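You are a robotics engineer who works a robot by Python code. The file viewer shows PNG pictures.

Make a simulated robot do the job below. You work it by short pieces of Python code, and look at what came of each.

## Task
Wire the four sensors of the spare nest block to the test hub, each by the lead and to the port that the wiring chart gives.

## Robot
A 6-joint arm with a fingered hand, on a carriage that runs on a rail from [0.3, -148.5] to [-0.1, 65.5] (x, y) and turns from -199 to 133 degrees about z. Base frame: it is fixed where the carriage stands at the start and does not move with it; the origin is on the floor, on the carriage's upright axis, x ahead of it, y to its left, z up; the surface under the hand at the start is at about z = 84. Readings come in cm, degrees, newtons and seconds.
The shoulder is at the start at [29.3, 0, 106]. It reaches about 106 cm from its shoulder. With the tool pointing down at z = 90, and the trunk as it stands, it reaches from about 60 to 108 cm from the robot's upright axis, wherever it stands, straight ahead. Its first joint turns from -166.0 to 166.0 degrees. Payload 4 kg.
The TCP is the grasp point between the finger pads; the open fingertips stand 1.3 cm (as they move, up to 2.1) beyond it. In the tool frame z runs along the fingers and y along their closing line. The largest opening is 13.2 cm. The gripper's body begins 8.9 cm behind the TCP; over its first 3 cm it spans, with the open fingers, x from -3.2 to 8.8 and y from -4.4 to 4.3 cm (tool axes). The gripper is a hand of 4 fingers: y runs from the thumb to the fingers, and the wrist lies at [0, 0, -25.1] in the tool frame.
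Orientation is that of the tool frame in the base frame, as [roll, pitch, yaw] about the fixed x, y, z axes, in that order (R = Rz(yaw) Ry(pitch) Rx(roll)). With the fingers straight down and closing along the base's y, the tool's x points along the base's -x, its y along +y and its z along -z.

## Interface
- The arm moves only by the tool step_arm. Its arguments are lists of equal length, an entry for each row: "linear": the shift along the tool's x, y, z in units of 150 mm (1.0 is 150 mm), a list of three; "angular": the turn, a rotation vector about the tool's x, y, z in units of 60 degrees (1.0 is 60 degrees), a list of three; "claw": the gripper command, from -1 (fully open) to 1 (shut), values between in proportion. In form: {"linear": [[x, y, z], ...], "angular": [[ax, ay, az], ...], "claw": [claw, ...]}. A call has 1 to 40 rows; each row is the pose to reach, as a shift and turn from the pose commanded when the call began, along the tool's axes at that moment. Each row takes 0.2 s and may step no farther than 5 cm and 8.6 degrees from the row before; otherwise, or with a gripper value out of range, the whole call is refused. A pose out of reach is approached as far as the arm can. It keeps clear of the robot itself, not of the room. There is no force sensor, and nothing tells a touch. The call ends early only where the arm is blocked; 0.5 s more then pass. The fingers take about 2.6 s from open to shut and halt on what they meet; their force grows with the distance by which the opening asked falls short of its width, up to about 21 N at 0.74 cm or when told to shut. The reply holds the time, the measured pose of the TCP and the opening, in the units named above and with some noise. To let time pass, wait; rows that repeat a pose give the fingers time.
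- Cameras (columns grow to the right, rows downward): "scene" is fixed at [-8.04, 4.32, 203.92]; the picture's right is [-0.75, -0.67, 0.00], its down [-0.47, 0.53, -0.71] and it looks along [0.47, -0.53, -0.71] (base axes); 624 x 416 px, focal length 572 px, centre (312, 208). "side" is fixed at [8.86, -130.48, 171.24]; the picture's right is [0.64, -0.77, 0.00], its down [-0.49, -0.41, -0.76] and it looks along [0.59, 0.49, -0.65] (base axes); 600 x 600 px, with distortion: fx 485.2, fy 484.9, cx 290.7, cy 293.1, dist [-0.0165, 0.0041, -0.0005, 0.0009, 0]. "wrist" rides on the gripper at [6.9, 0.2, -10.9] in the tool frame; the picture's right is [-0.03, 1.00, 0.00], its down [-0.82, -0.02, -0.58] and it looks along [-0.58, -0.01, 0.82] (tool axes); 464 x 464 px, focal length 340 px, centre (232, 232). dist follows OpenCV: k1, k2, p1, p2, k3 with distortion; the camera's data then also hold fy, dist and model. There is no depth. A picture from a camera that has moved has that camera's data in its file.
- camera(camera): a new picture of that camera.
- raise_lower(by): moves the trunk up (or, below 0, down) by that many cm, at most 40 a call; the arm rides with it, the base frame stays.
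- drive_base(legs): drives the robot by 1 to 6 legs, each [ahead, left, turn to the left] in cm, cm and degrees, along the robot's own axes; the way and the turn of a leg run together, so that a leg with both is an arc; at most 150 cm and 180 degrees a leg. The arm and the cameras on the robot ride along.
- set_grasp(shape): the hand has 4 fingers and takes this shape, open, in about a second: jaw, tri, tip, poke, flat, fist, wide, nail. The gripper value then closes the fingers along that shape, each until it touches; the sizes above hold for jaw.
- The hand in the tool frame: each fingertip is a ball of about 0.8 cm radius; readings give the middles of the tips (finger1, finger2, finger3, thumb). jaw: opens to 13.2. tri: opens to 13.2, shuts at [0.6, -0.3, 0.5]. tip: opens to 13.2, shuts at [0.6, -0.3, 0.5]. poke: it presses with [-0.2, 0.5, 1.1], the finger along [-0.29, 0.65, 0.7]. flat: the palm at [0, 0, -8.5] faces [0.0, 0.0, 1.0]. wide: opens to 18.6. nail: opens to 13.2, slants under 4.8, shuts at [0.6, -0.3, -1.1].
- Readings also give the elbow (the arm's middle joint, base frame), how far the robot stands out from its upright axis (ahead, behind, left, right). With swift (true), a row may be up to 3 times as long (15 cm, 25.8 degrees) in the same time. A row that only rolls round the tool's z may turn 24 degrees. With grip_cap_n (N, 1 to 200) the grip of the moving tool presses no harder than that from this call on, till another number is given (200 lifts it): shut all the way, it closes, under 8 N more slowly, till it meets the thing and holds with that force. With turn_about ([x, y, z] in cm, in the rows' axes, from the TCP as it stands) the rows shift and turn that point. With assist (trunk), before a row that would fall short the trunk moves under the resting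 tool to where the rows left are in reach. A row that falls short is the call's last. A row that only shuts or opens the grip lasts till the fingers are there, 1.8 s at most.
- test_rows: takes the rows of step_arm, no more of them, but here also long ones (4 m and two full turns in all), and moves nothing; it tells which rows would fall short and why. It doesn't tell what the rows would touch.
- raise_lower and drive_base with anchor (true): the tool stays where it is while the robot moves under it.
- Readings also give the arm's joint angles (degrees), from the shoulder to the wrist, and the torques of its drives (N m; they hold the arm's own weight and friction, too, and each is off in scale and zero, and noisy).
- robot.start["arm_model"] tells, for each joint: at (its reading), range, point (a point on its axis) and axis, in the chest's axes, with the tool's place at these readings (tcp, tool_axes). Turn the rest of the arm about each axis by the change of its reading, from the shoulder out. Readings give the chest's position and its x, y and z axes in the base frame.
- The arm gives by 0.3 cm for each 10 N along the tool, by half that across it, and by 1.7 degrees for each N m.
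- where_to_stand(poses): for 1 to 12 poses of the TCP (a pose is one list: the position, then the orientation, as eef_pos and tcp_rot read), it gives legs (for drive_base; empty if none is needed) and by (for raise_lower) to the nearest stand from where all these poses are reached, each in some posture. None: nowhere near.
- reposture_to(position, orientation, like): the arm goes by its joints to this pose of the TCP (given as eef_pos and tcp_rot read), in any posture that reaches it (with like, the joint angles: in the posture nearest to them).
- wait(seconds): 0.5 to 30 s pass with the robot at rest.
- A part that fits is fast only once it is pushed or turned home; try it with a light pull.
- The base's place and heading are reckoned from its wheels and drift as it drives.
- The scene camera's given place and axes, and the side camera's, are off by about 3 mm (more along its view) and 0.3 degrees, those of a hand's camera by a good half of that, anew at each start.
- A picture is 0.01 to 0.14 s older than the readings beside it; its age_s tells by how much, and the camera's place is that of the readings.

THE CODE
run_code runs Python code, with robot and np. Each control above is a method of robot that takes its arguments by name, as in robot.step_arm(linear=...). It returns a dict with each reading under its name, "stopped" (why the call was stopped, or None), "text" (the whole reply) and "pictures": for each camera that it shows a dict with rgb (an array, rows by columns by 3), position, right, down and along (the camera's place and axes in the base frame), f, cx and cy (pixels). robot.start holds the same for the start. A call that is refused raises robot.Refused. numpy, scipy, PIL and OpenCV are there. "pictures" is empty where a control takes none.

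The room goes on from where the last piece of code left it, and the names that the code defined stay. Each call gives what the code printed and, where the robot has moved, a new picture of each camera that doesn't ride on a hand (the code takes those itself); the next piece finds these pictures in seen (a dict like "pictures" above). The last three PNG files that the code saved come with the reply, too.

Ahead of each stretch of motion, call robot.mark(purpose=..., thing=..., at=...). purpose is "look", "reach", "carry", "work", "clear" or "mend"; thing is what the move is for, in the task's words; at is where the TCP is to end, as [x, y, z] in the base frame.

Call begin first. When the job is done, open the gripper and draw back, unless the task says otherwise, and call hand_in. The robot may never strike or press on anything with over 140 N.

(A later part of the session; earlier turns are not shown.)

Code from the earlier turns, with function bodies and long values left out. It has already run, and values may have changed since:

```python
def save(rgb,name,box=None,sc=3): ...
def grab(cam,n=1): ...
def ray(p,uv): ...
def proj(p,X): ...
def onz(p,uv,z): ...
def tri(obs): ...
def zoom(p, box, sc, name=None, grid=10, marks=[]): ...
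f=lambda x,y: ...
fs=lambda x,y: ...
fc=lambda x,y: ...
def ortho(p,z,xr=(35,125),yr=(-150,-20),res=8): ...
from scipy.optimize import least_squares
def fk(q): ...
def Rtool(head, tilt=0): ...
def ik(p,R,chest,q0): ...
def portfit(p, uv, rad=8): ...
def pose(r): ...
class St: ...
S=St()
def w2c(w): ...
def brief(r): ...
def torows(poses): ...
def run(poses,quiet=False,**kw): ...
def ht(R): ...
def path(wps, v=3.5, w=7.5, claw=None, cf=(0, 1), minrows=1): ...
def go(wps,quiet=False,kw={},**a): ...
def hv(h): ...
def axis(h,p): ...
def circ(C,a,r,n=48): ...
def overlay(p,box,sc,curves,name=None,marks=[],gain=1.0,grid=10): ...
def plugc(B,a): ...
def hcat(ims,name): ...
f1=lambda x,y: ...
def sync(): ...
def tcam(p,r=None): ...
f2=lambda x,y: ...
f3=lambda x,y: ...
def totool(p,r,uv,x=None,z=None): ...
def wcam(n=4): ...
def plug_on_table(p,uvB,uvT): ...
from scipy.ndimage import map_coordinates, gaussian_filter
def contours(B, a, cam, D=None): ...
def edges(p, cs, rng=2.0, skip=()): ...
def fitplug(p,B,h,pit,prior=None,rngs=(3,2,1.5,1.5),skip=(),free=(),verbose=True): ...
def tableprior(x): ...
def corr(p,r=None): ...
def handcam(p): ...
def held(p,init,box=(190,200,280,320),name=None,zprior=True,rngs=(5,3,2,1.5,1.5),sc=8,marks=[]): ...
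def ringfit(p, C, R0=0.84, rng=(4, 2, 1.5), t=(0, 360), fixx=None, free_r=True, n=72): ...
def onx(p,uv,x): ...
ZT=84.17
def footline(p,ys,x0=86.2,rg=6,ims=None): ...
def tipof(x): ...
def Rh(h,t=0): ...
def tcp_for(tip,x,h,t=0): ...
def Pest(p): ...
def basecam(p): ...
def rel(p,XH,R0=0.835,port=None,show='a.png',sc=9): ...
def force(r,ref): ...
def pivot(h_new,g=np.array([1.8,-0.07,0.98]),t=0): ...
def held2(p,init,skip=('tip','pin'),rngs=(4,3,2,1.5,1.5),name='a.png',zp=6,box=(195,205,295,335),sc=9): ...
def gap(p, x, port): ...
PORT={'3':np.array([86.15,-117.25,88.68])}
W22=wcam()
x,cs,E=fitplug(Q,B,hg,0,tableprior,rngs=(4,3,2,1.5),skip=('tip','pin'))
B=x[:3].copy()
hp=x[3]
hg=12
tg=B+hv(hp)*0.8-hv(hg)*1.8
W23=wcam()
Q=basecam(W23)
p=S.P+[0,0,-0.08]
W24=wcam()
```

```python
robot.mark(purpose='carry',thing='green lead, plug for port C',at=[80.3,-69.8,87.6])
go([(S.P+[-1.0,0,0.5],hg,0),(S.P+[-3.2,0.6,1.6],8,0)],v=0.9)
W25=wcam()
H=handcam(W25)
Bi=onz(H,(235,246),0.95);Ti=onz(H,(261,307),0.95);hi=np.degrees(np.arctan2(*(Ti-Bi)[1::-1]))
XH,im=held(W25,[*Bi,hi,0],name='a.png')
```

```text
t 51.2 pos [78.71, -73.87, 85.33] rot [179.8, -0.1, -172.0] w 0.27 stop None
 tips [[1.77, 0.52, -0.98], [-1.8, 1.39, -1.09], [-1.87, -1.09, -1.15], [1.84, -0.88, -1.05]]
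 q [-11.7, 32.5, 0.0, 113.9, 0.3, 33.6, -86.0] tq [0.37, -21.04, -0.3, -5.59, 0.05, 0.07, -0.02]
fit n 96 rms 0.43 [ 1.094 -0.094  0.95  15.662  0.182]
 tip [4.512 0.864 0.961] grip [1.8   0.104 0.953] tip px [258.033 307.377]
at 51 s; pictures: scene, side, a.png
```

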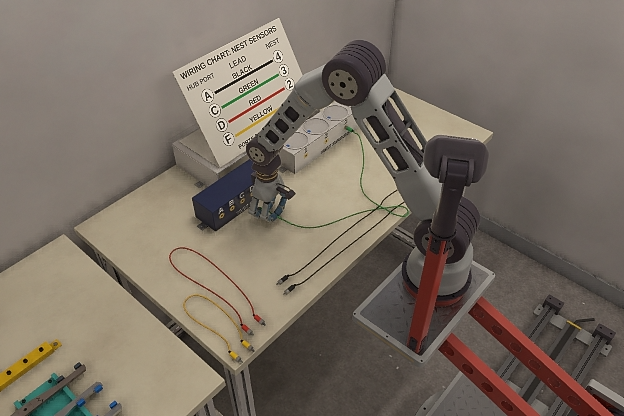

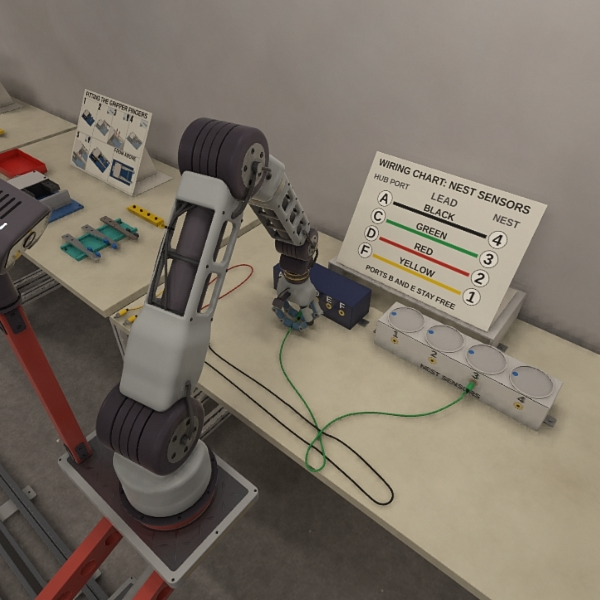

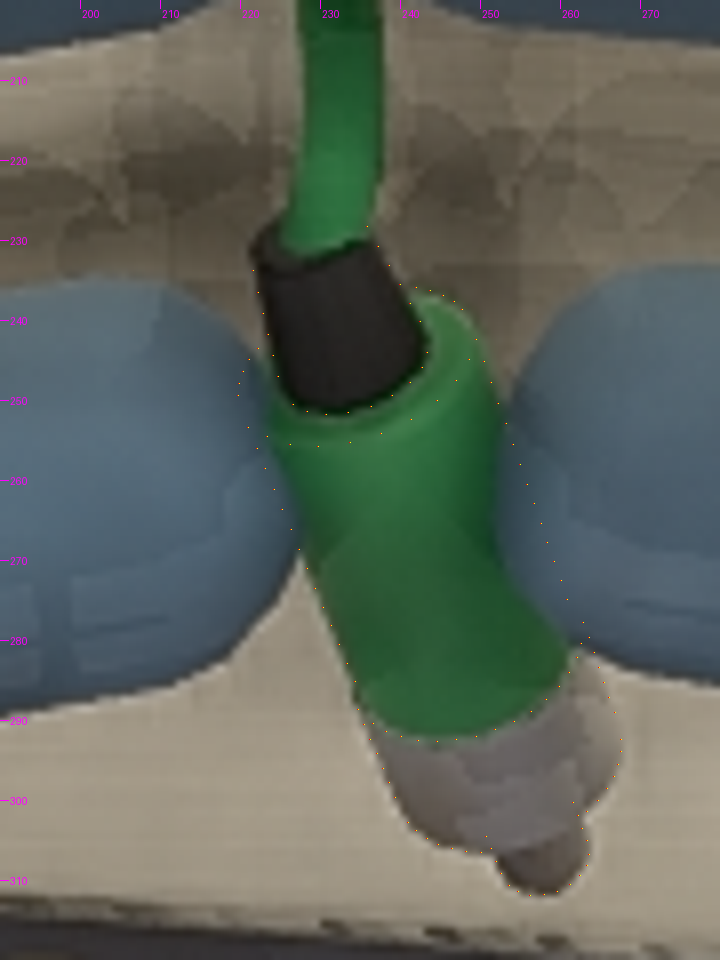

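```python
XW=85.93
port=np.array([XW,-70.46,88.6])
S.P=Pest(W25)
tg=tcp_for(port-[0.6,0,0],XH,-12)
robot.mark(purpose='carry',thing='green lead, plug for port C',at=list(tg))
go([(tg+[-1.2,-0.3,-0.2],-10,0),(tg,-12,0)],v=1.5,w=6)
W26=wcam()
d,port=rel(W26,XH,port=port)
REF=S.r['joint torques']
```

```text
t 52.5 pos [80.62, -70.27, 87.56] rot [-180.0, -0.1, 168.1] w 0.27 stop None
 tips [[1.77, 0.52, -0.98], [-1.8, 1.39, -1.09], [-1.87, -1.09, -1.15], [1.84, -0.88, -1.05]]
 q [-15.0, 32.8, 0.0, 108.2, 0.0, 39.1, -62.5] tq [0.94, -22.02, -0.29, -6.08, 0.13, -0.03, -0.01]
port [ 85.93  -70.328  88.625   0.847] 67 0.05 tip [ 85.217 -70.364  88.575] port-tip [0.713 0.037 0.051] Pest [ 80.621 -70.279  87.624] cmd [ 80.737 -70.367  87.639]
at 53 s; pictures: scene, side, a.png
```

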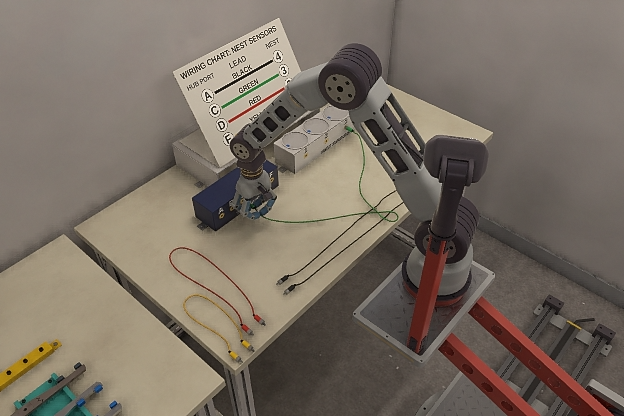

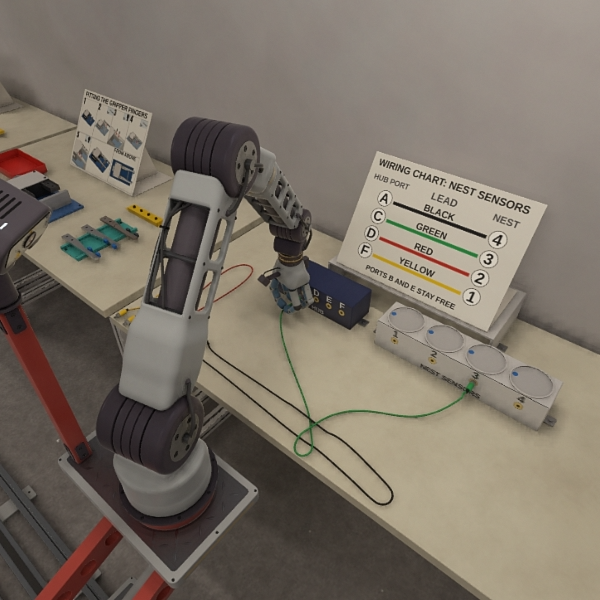

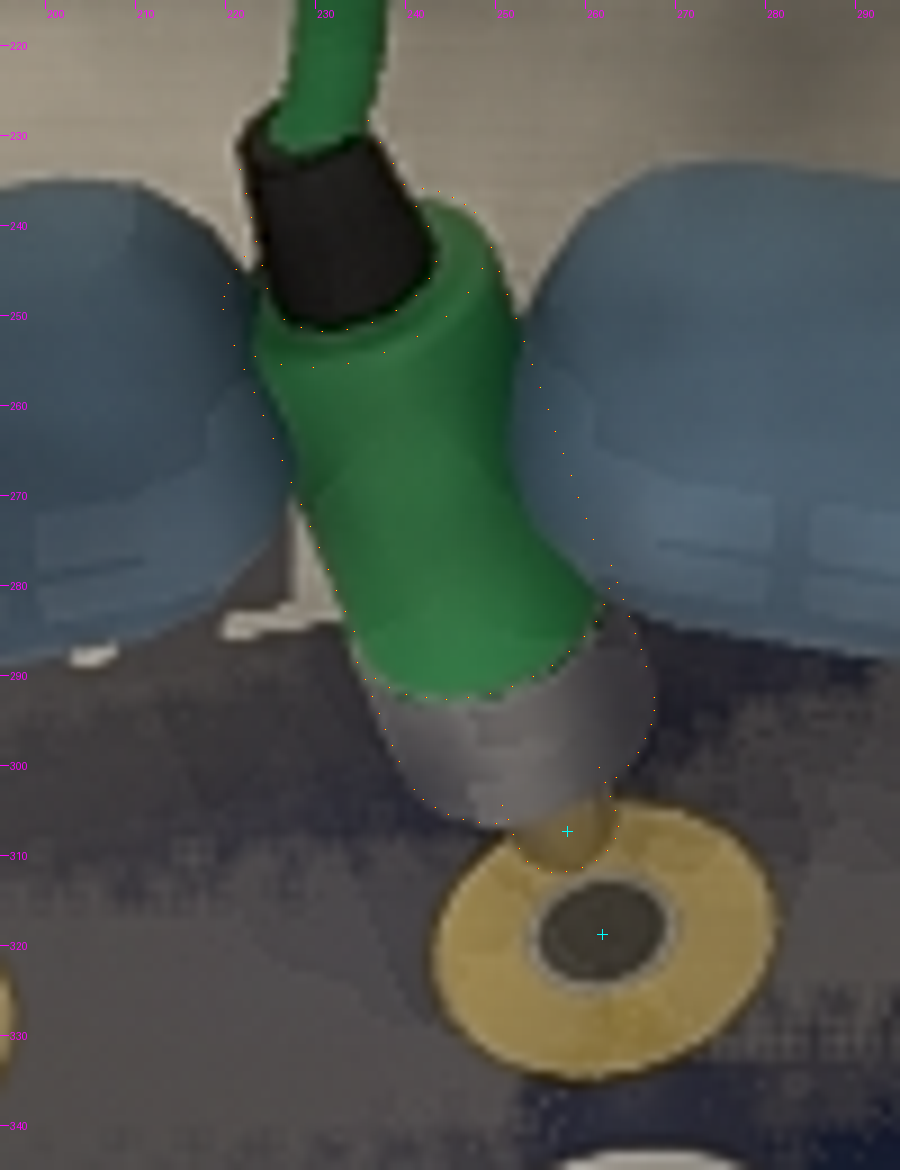

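```python
robot.mark(purpose='work',thing='green plug into port C',at=list(S.P+[1.6,0,0]))
def enter(d,depth=0.35):
    p=S.P.copy()
    go([(p+d-[0.3,0,0],S.h,S.t),(p+d+[depth,0,0],S.h,S.t)],v=0.3)
enter(d)
W27=wcam();print(force(S.r,REF))
d,port_=rel(W27,XH,port=port)
```

```text
t 53.9 pos [81.52, -70.15, 87.64] rot [-180.0, -0.1, 168.2] w 0.24 stop None
 tips [[1.77, 0.52, -0.98], [-1.8, 1.31, -1.1], [-1.87, -1.09, -1.15], [1.84, -0.88, -1.05]]
 q [-14.8, 33.6, 0.0, 106.4, 0.1, 40.1, -62.8] tq [1.7, -22.15, -0.33, -8.18, -0.16, -0.93, -0.05]
[ 4.147 -0.608 -0.321]
port [ 85.93  -70.257  88.704   0.841] 42 0.05 tip [ 86.183 -70.223  88.627] port-tip [-0.253 -0.034  0.076] Pest [ 81.588 -70.148  87.674] cmd [ 81.8   -70.331  87.689]
at 54 s; pictures: scene, side, a.png
```

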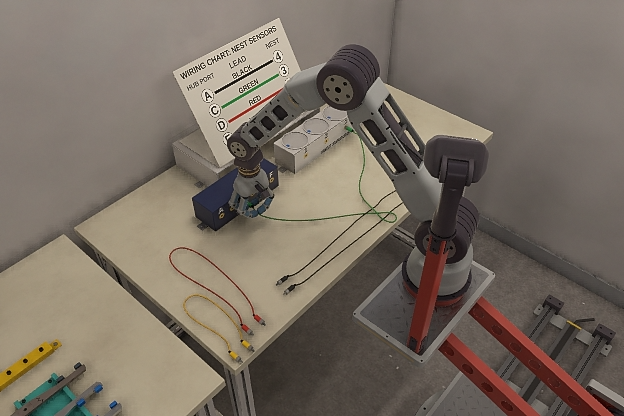

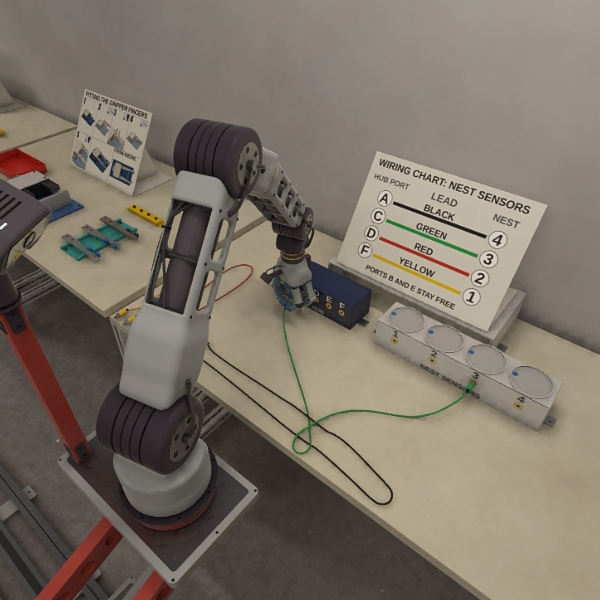

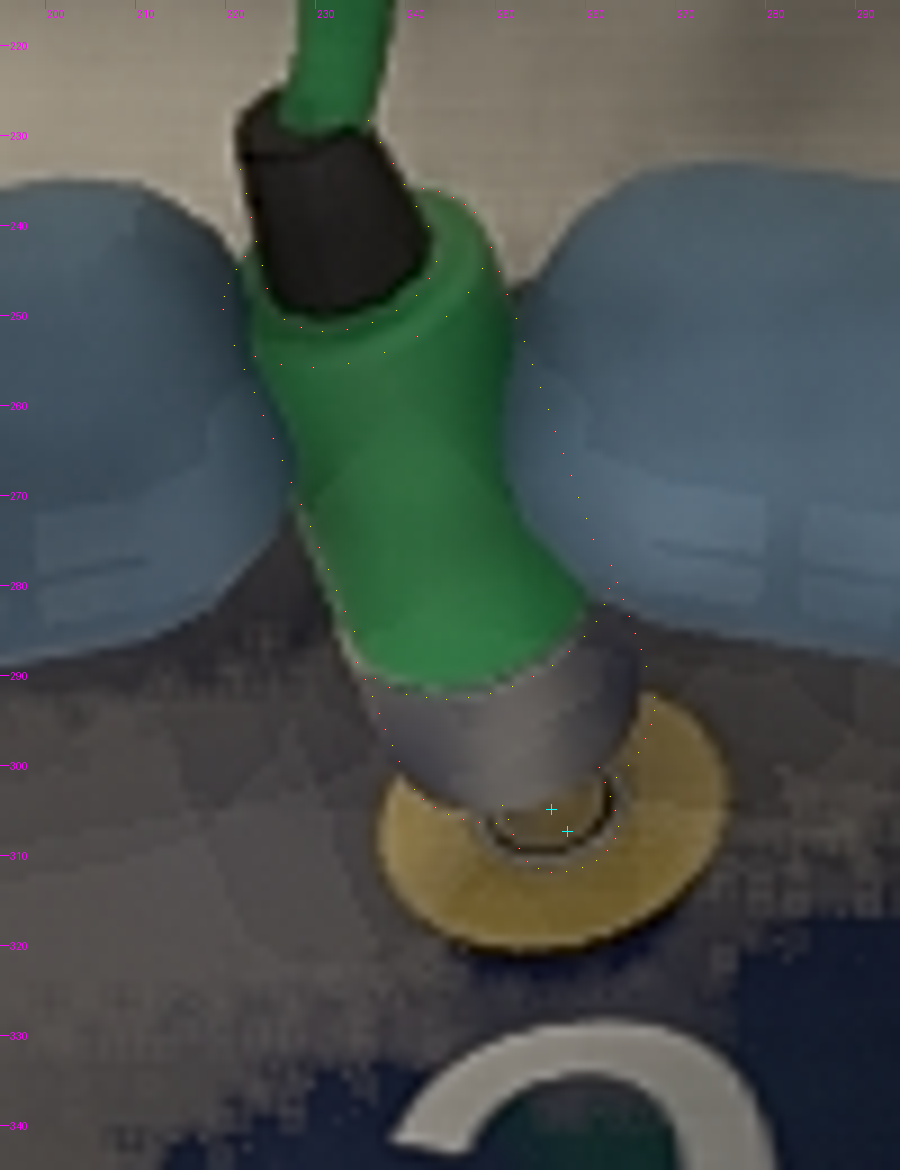

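```python
def state(p,x,port,**k):
    x,im=held2(p,x,**k);Q=basecam(p);a=Q['M']@axis(x[3],x[4]);g=gap(p,x,port)
    ah=axis(x[3],x[4]);gh=x[:3]+ah*(1.8-x[0])/ah[0];L=(tipof(x)-gh)@ah-(0.79-g)
    print(' axis',a,'lever',round(L,2),'F',force(S.r,REF),'Pest',Pest(p),'cmd',S.P)
    return x,g,np.array([0,a[1]*L,a[2]*L]),gh
xb,g,cor,gh=state(W27,XH,port,name='b.png')
cor[2]=np.clip(cor[2],-.1,.1)
p1=S.P+[0.12,0,0]
go([(p1,S.h,0),(pivot(-3,gh)+cor+[0.28,0,0],-3,0)],v=0.25,w=3)
W28=wcam()
xb,g,cor,gh=state(W28,[0.95,0.0,0.92,4,0],port)
```

```text
fit n 80 rms 0.61 [ 1.115 -0.113  0.855 14.775  0.709]
 tip [4.547 0.792 0.899] grip [1.8   0.068 0.864] tip px [256.289 306.866]
gap 0.686 ring [ 85.93  -70.256  88.713] 40 0.06
 axis [0.999 0.052 0.011] lever 2.74 F [ 4.147 -0.608 -0.321] Pest [ 81.588 -70.148  87.674] cmd [ 81.8   -70.331  87.689]
t 55.2 pos [81.88, -70.33, 87.74] rot [179.9, -0.2, 176.6] w 0.25 stop None
 tips [[1.77, 0.52, -0.98], [-1.8, 1.31, -1.1], [-1.87, -1.09, -1.15], [1.87, -0.86, -1.04]]
 q [-14.6, 33.9, 0.0, 105.9, 0.3, 40.5, -71.6] tq [0.76, -22.82, -0.36, -9.07, -0.17, -1.44, -0.05]
fit n 85 rms 0.63 [ 1.157 -0.04   0.648  4.32   1.753]
 tip [4.695 0.228 0.757] grip [1.8   0.009 0.668] tip px [243.316 306.967]
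gap 0.504 ring [ 85.93  -70.297  88.78 ] 38 0.09
 axis [1.    0.017 0.026] lever 2.62 F [ 5.934  0.569 -0.145] Pest [ 81.796 -70.278  87.788] cmd [ 82.053 -70.469  87.718]
at 55 s; pictures: scene, side, b.png, a.png
```

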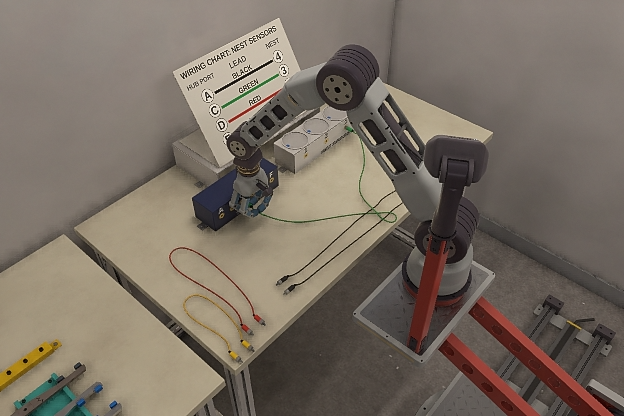

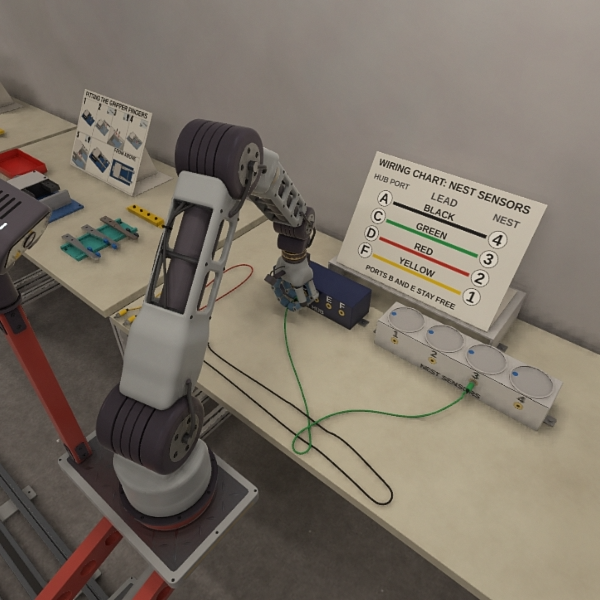

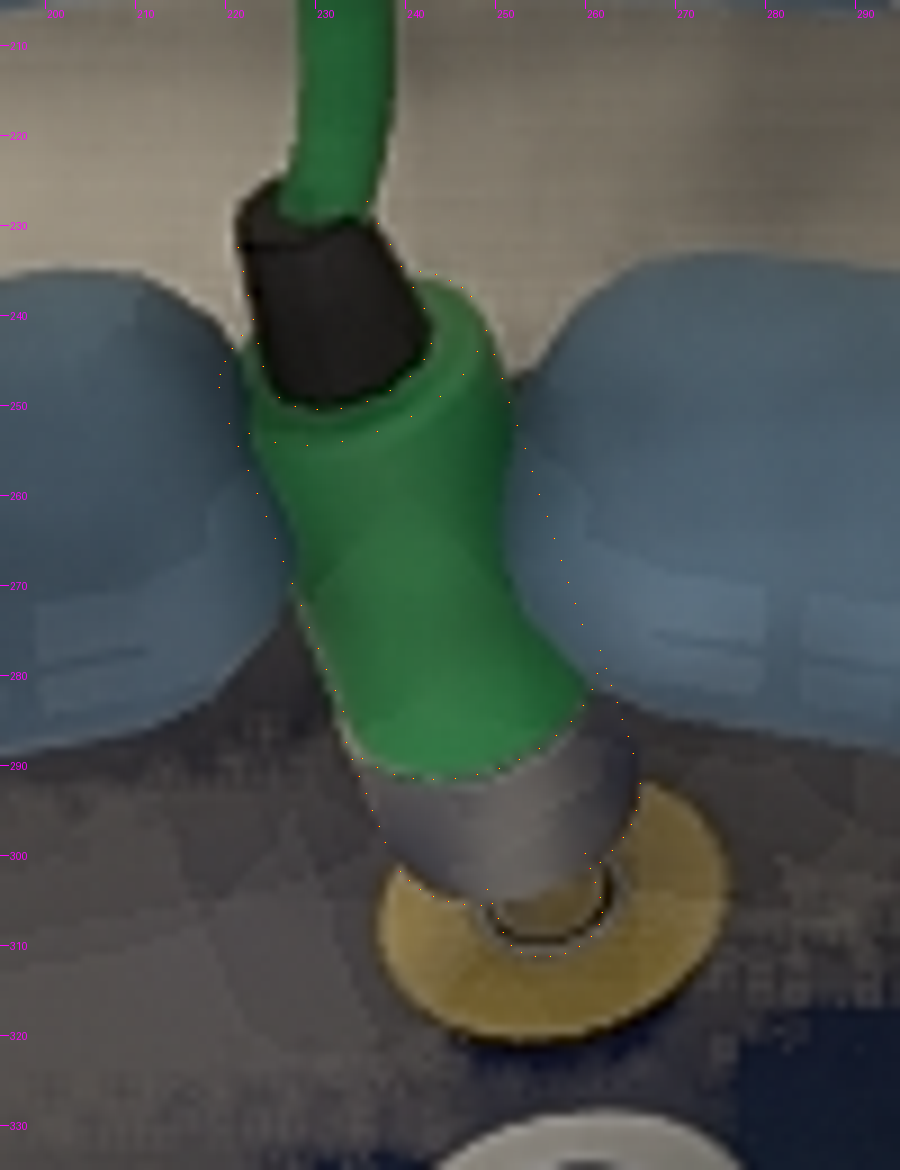

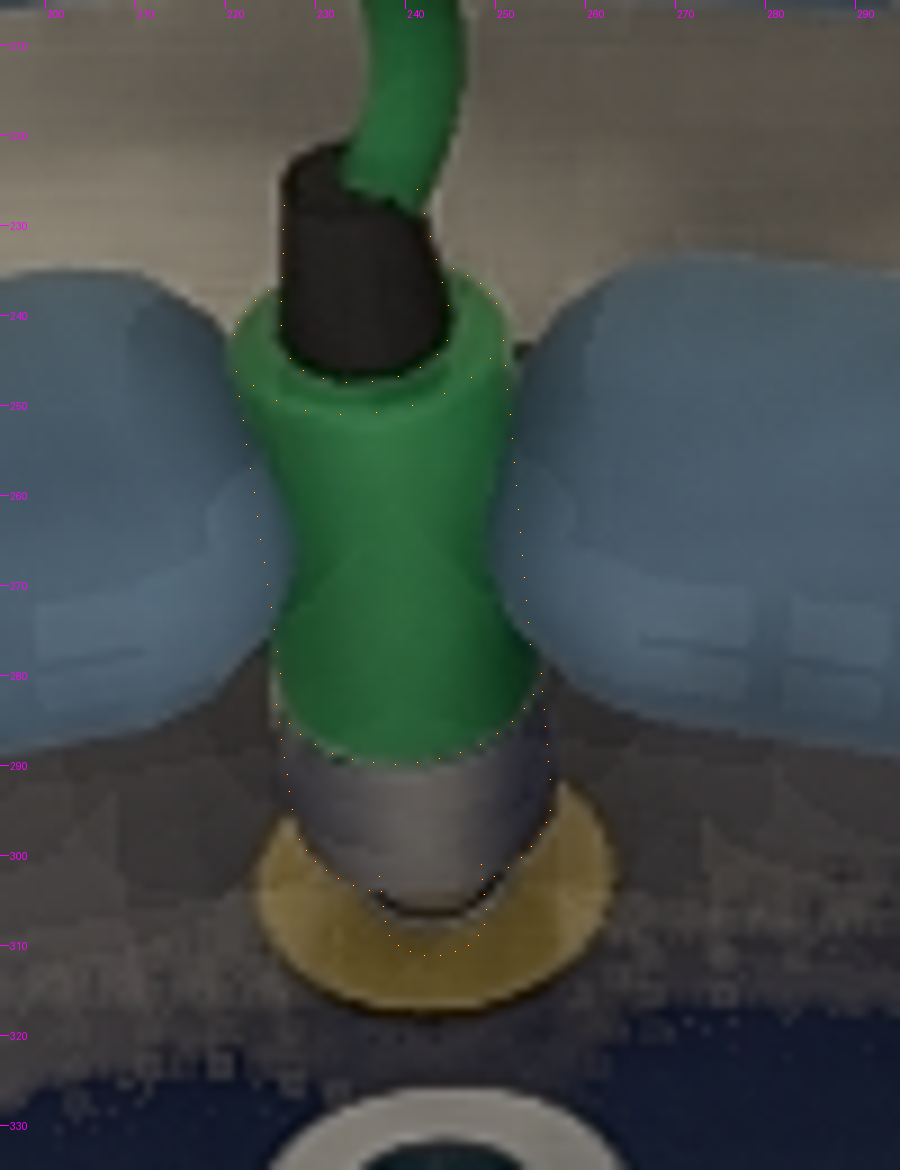

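```python
def press(total,dz=0.0,dy=0.0,cap=14):
    p=S.P.copy();n=int(np.ceil(total/0.2))
    rows=[(p+[0,dy/2,dz/2],S.R,1.0)]+[(p+[total*(i+1)/n,dy,dz],S.R,1.0) for i in range(n)]
    return run(rows,grip_cap_n=cap)
press(1.05,dz=0.02,dy=0.02)
W29=wcam()
xb,g,cor,gh=state(W29,xb+[-.25,0,0.15,0,0],port)
```

```text
t 56.9 pos [82.4, -70.29, 87.55] rot [180.0, -0.3, 176.9] w 0.06 stop None
 tips [[1.76, 0.55, -0.99], [-1.81, 1.25, -1.21], [-1.81, -1.03, -1.17], [1.87, -0.86, -1.04]]
 q [-14.4, 34.7, 0.0, 104.5, 0.2, 41.2, -72.0] tq [3.95, -24.34, -0.54, -13.06, -0.9, -4.0, -0.01]
fit n 77 rms 0.58 [0.79  0.002 0.986 3.093 0.297]
 tip [4.335 0.194 1.004] grip [1.8   0.057 0.991] tip px [242.626 305.581]
numpy/_core/fromnumeric.py:3860: RuntimeWarning: Mean of empty slice.
  return _methods._mean(a, axis=axis, dtype=dtype,
numpy/_core/_methods.py:144: RuntimeWarning: invalid value encountered in scalar divide
  ret = ret.dtype.type(ret / rcount)
gap 0.004 ring [ 85.93  -70.328  88.625] 0 nan
 axis [ 1.    -0.001 -0.001] lever 1.75 F [17.377 -1.871 -2.239] Pest [ 82.432 -70.314  87.587] cmd [ 83.103 -70.449  87.738]
at 57 s; pictures: scene, side, a.png
```

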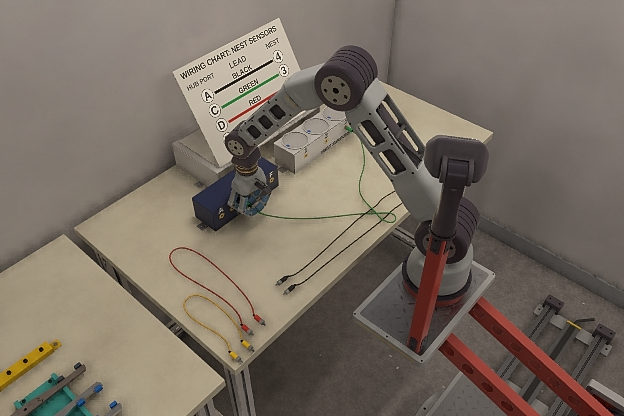

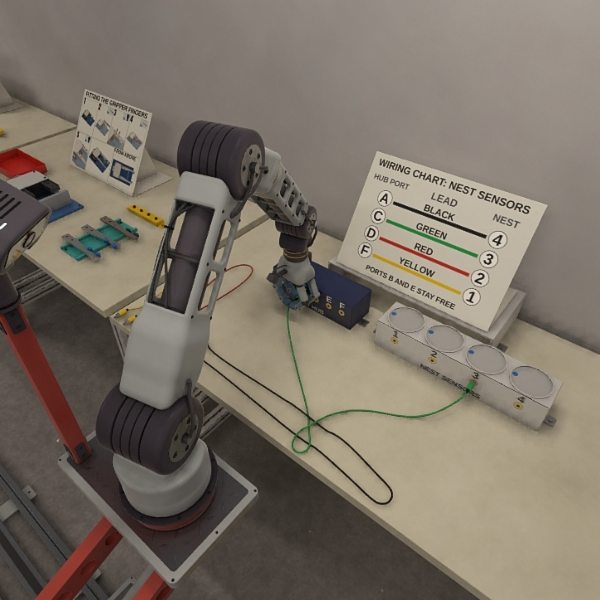

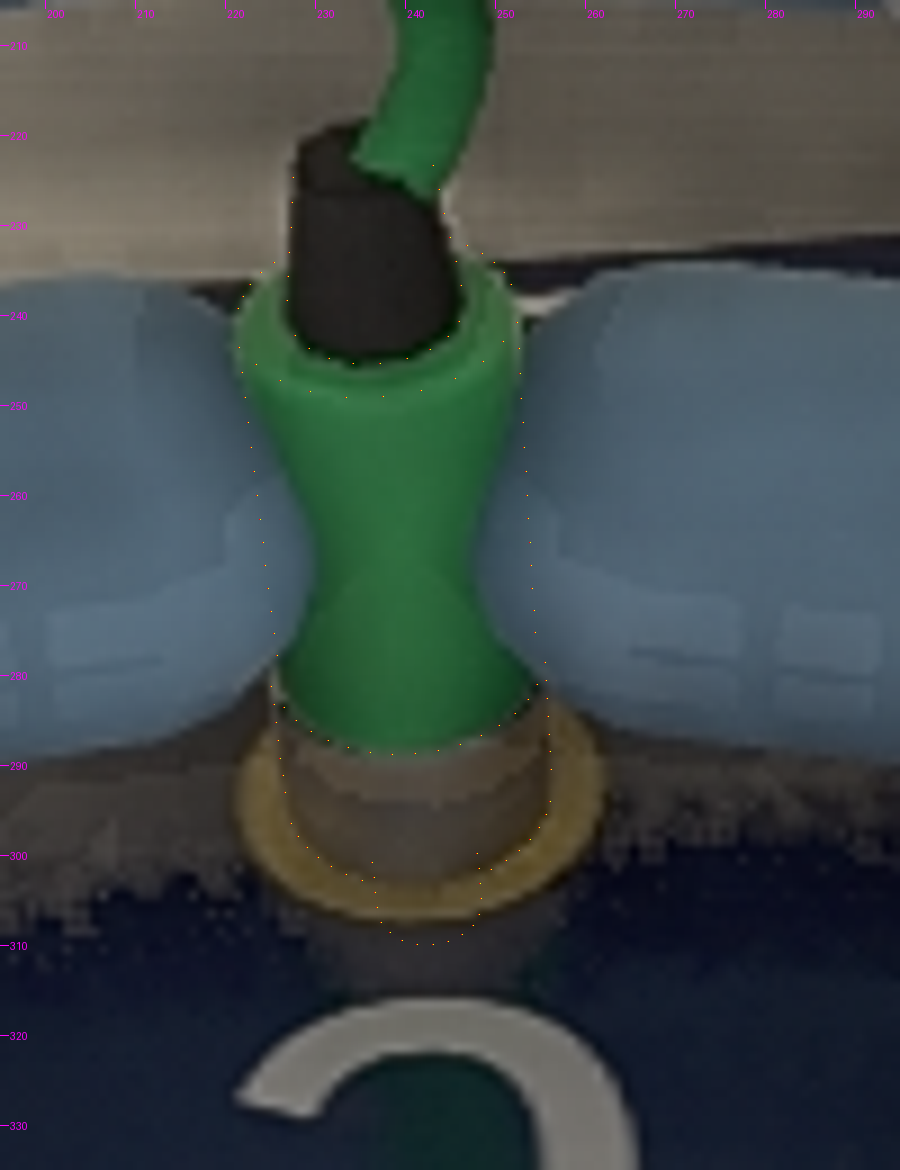

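```python
import warnings;warnings.filterwarnings('ignore')
def ringfit(p,C,R0=0.84,rng=(4,2,1.5),t=(0,360),fixx=None,free_r=True,n=72):
    img=p['rgb'];g=gaussian_filter(img[...,0]-img[...,2],0.5)
    th=np.radians(np.linspace(t[0],t[1],n,endpoint=False));U=np.c_[0*th,np.cos(th),np.sin(th)]
    x=np.r_[C,R0]
    for rg in rng:
        uv=proj(p,x[:3]+x[3]*U).T;c=proj(p,x[:3]);E=[]
        uv2=proj(p,x[:3]+x[3]*np.c_[0*th,np.cos(th+.01),np.sin(th+.01)]).T
        for j,q in enumerate(uv):
            tg=uv2[j]-q;nn=np.array([tg[1],-tg[0]]);nn/=np.linalg.norm(nn)
            if nn@(q-c)<0: nn=-nn
            ts=np.arange(-rg-1.5,rg+1.6,.1);pts=q+ts[:,None]*nn-.5
            pr=map_coordinates(g,[pts[:,1],pts[:,0]],order=1);hi=np.percentile(pr[:len(pr)//2],85);lo=pr[-10:].mean()
            if hi-lo<20 or hi<28 or lo<-30: continue
            k=np.where(pr>(hi+lo)/2)[0][-1];E.append((j,q+ts[k]*nn,nn))
        def res(y):
            uv=proj(p,y[:3]+y[3]*U).T
            return np.r_[[(uv[j]-q)@nn for j,q,nn in E],(y[0]-fixx)*100 if fixx else 0,0 if free_r else (y[3]-R0)*300]
        sol=least_squares(res,x,loss='soft_l1',f_scale=.3);x=sol.x
    return x,len(E),np.sqrt(np.mean(sol.fun[:len(E)]**2)),x[:3]+x[3]*U
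gap(W29,xb,port)
def pull(what,N=3.0):
    f=force(S.r,REF)[0];p=S.P.copy();dx=-(f*0.036+N*0.04)
    robot.mark(purpose='work',thing='light pull on '+what,at=list(p+[dx,0,0]))
    return run([(p+[dx*k,0,0],S.R,1.0) for k in(.5,.85,1)])
pull('the green plug in port C')
W30=wcam()
xb,g,cor,gh=state(W30,xb,port)
SC1=grab('scene',6);SD1=grab('side',6)
ortho(SC1,84.6,xr=(45,95),yr=(-135,-30),res=11).save('b.png')
```

```text
gap 0.004 ring [ 85.93  -70.348  88.626] 40 0.12
t 57.7 pos [82.33, -70.35, 87.73] rot [179.9, 0.0, 176.8] w 0.08 stop None
 tips [[1.76, 0.55, -0.99], [-1.77, 1.16, -1.13], [-1.75, -0.98, -1.02], [1.87, -0.86, -1.04]]
 q [-14.5, 34.2, 0.0, 105.2, 0.1, 40.6, -71.9] tq [0.2, -21.97, -0.5, -5.22, 0.21, 0.95, -0.02]
fit n 76 rms 0.61 [ 0.878  0.026  0.941  3.266 -0.356]
 tip [4.422 0.228 0.918] grip [1.8   0.079 0.935] tip px [243.386 305.472]
gap 0.004 ring [ 85.93  -70.363  88.74 ] 40 0.11
 axis [ 1.     0.002 -0.007] lever 1.84 F [-4.131 -0.147  2.339] Pest [ 82.361 -70.347  87.745] cmd [ 82.358 -70.449  87.738]
at 58 s; pictures: scene, side, a.png, b.png
```

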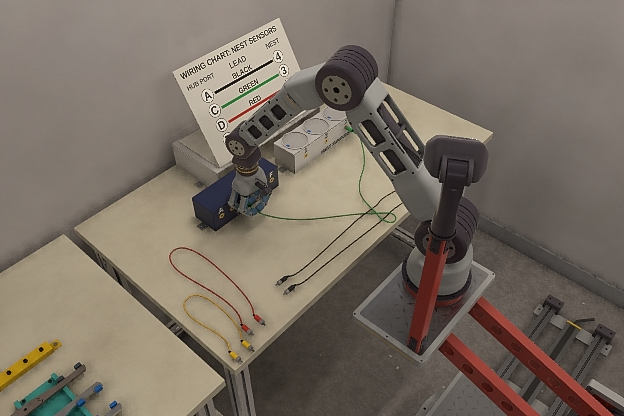

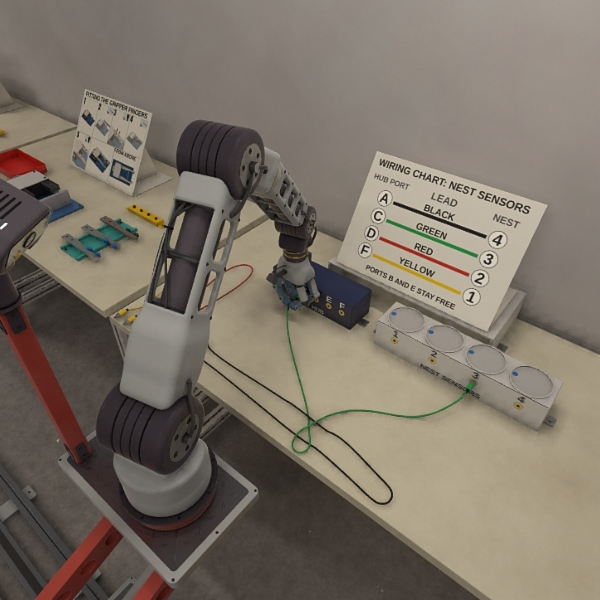

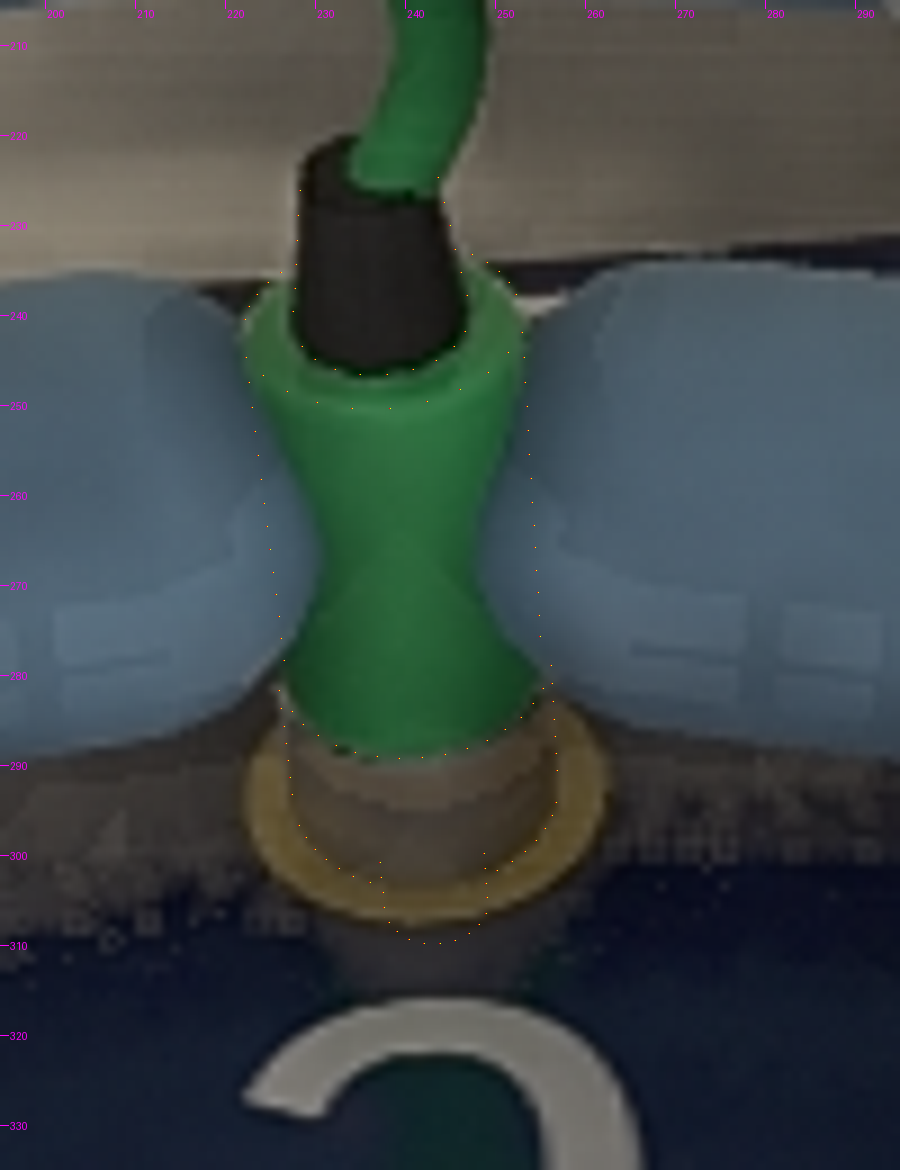

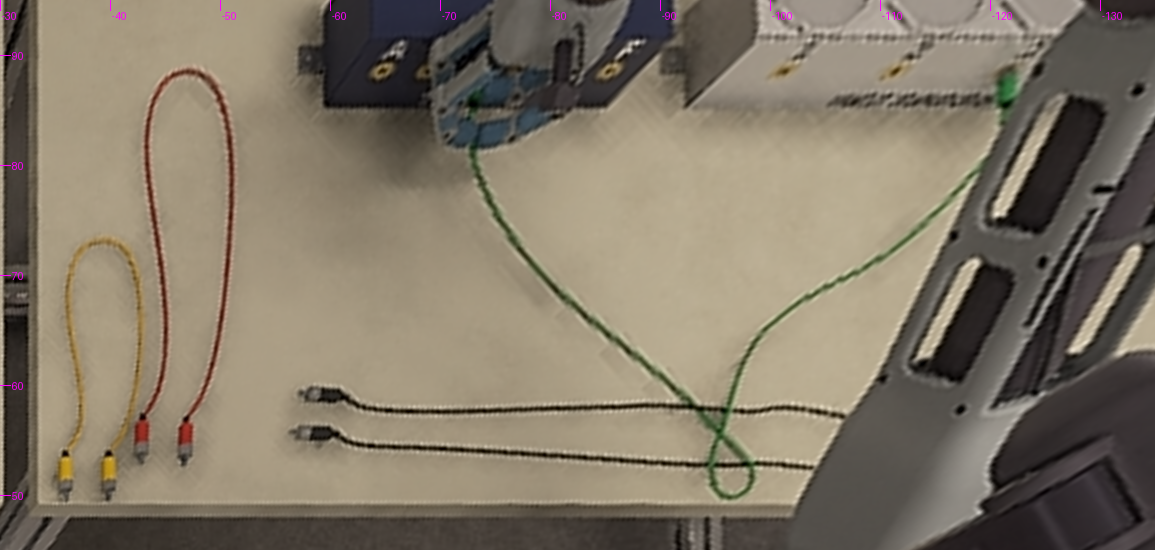

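```python
PORT['C']=np.array([85.93,-70.35,88.7])
def release(what,at,w=2.6):
    robot.mark(purpose='clear',thing=what,at=list(at))
    run([(S.P.copy()+[0.08,0,0],S.R,w2c(w))],grip_cap_n=5,quiet=True);sync()
release('green plug in port C',S.P+[-1,0,4])
robot.mark(purpose='reach',thing='black lead, first plug',at=[60.0,-60.7,85.5])
go([(S.P+[-0.4,0,2.5],0,0),(np.array([75,-67,95.]),25,0),(np.array([60.0,-61.2,91.5]),84,0)],v=3.5,w=8)
r=robot.set_grasp(shape='jaw');S.claw=-1;S.r=r;brief(r)
W31=wcam()
zoom(W31,(0,0,464,464),2,'a.png',grid=50)
zoom(W31,(190,110,340,230),7,'b.png')
```

```text
t 61.8 pos [59.97, -61.13, 91.66] rot [-179.8, 0.0, -96.0] w 2.61 stop None
 tips [[1.79, 2.16, -1.07], [-1.85, 2.13, -1.13], [-1.76, -2.11, -1.1], [1.81, -2.02, -1.12]]
 q [-37.2, 14.6, 0.0, 132.2, -0.4, 33.2, -136.0] tq [1.12, -13.96, -0.18, -5.94, 0.1, 0.02, -0.03]
t 62.7 pos [60.01, -61.13, 91.68] rot [-179.9, 0.0, -96.1] w 12.67 stop None
 tips [[1.84, 7.2, 0.6], [-1.78, 7.22, 0.62], [-1.78, -7.2, 0.61], [1.93, -7.32, 0.48]]
 q [-37.1, 14.6, 0.0, 132.1, -0.2, 33.3, -136.0] tq [0.35, -14.59, -0.39, -5.37, 0.03, -0.06, 0.05]
at 63 s; pictures: scene, side, a.png, b.png
```

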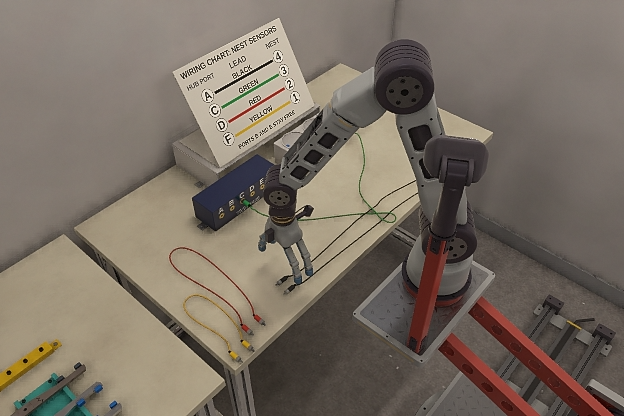

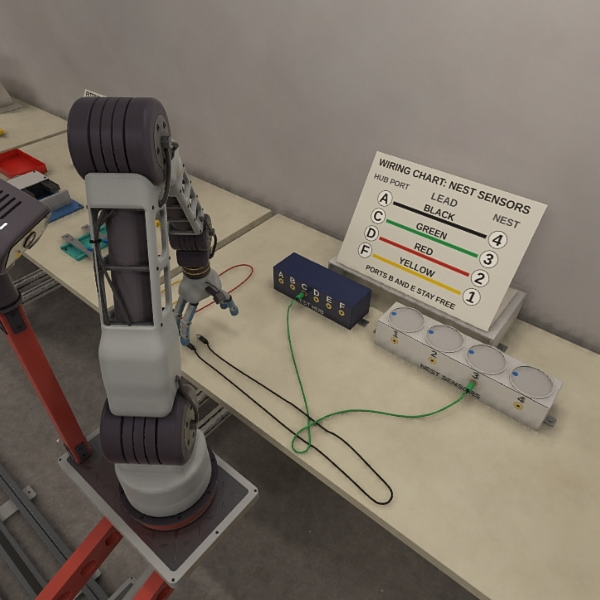

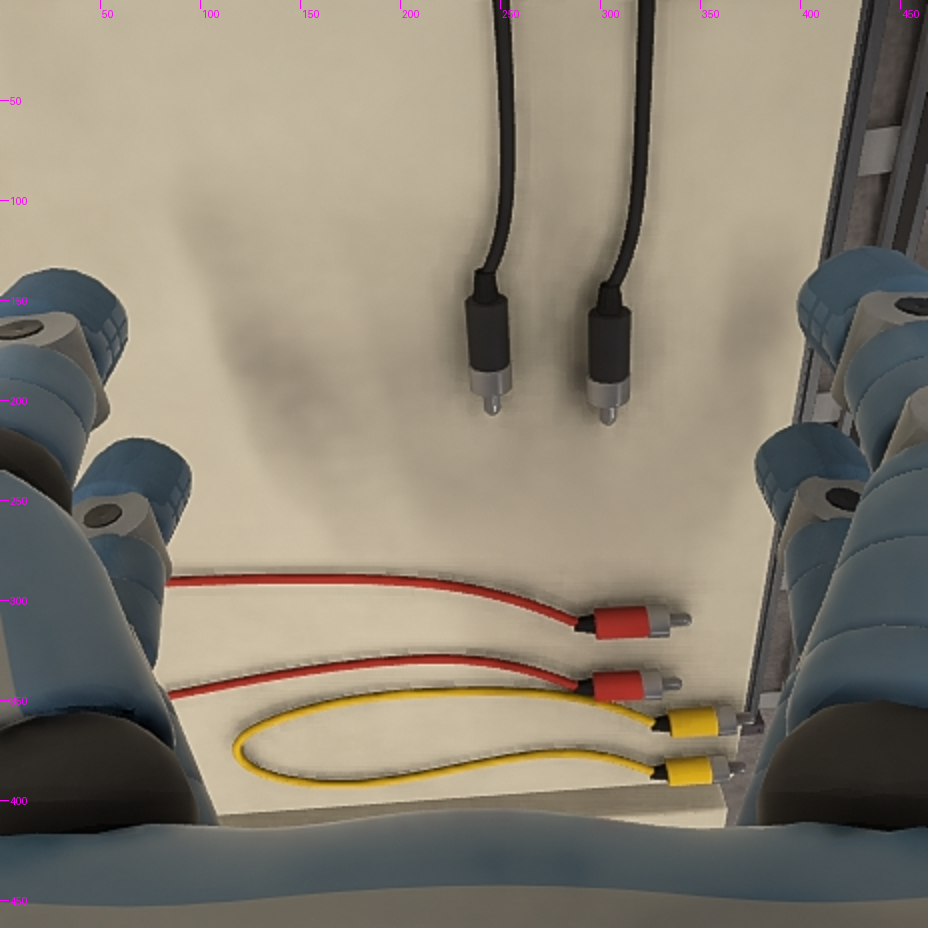

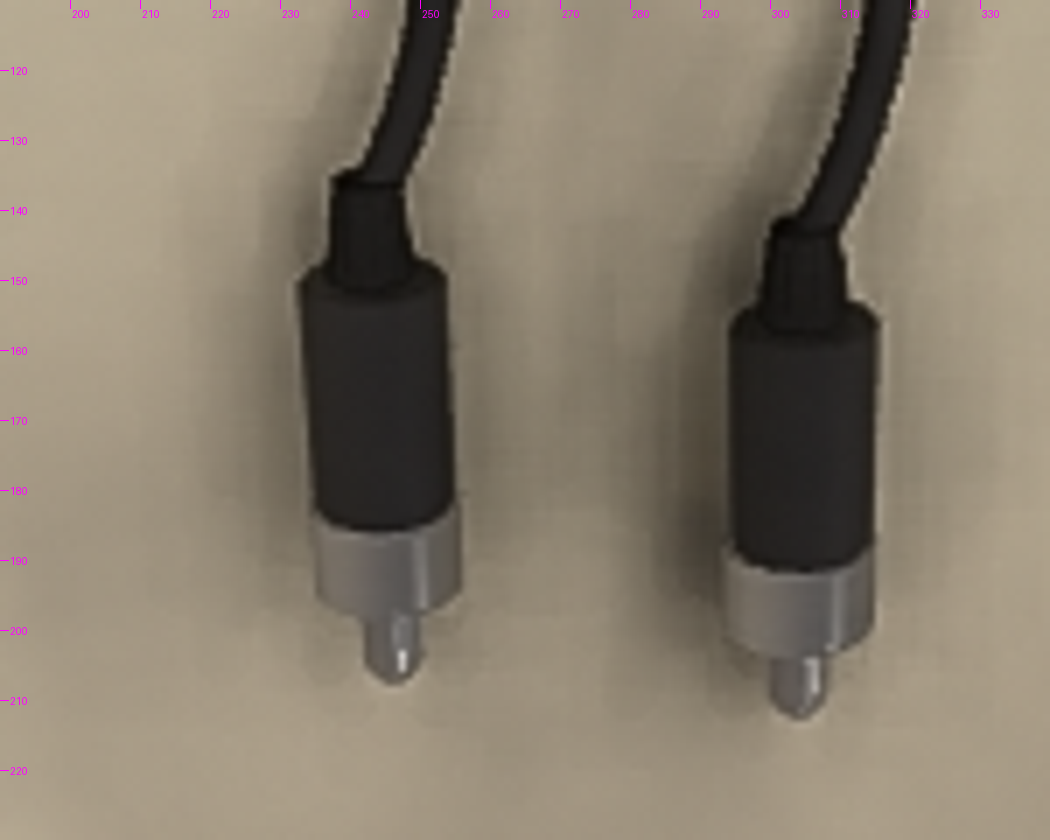

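```python
Q=basecam(W31)
def tableplug(Q,uvB,uvT,skip=()):
    B,h=plug_on_table(Q,uvB,uvT)
    x,cs,E=fitplug(Q,B,h,0,tableprior,rngs=(3,2,1.5,1.5),skip=skip);return x,cs
k1,c1=tableplug(Q,(243.3,150.5),(246,205.5));k2,c2=tableplug(Q,(305,156.5),(304.2,210.5))
print('spacing',np.cross(hv(k1[3]),k2[:3]-k1[:3])[2])
for nm,a_,b_ in(('r2',(298,311.5),(344,310)),('r1',(296.5,343.5),(339.5,342)),('y2',(334.5,361),(376,359.5)),('y1',(334,385.5),(372,384))):
    print(nm,end=' ');plug_on_table(Q,a_,b_)
S.P=Pest(W31)
hg=k1[3]-2
tg=k1[:3]+hv(k1[3])*0.85-hv(hg)*1.8-hv(hg+90)*0.12
robot.mark(purpose='reach',thing='black lead, first plug',at=[tg[0],tg[1],85.5])
go([(np.array([tg[0],tg[1],87.3]),hg,0)],claw=w2c(2.0),minrows=13,cf=(0,.85))
W32=wcam();Q=basecam(W32)
overlay(Q,(110,110,360,340),4,[c for _,c in contours(k1[:3],hv(k1[3]),Q)],'a.png');print(Pest(W32),S.P)
```

```text
B [ 59.644 -60.531  84.78 ] len 3.56 head 86.2
fit n 122 rms 0.44 [ 59.65  -60.568  84.78   86.585   0.03 ]
B [ 56.252 -59.727  84.78 ] len 3.58 head 88.7
fit n 122 rms 0.46 [ 56.266 -59.745  84.781  88.788   0.058]
spacing 3.427644684930909
r2 B [ 56.906 -46.934  84.78 ] len 3.55 head 175.3
r1 B [ 57.114 -42.957  84.78 ] len 3.6 head 175.8
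y2 B [ 53.832 -40.033  84.78 ] len 3.63 head 176.1
y1 B [ 53.72  -36.075  84.78 ] len 3.57 head 176.8
t 65.8 pos [59.7, -61.82, 87.09] rot [-179.9, 0.0, -95.6] w 2.06 stop None
 tips [[1.75, 1.84, 0.39], [-1.82, 1.8, 0.5], [-1.73, -1.76, 0.48], [1.85, -1.81, 0.45]]
 q [-36.8, 19.7, 0.0, 134.9, -0.3, 25.4, -136.8] tq [0.52, -15.81, -0.34, -4.39, 0.02, -0.11, -0.01]
[ 59.624 -61.805  87.085] [ 59.651 -61.523  87.3  ]
at 66 s; pictures: scene, side, a.png
```

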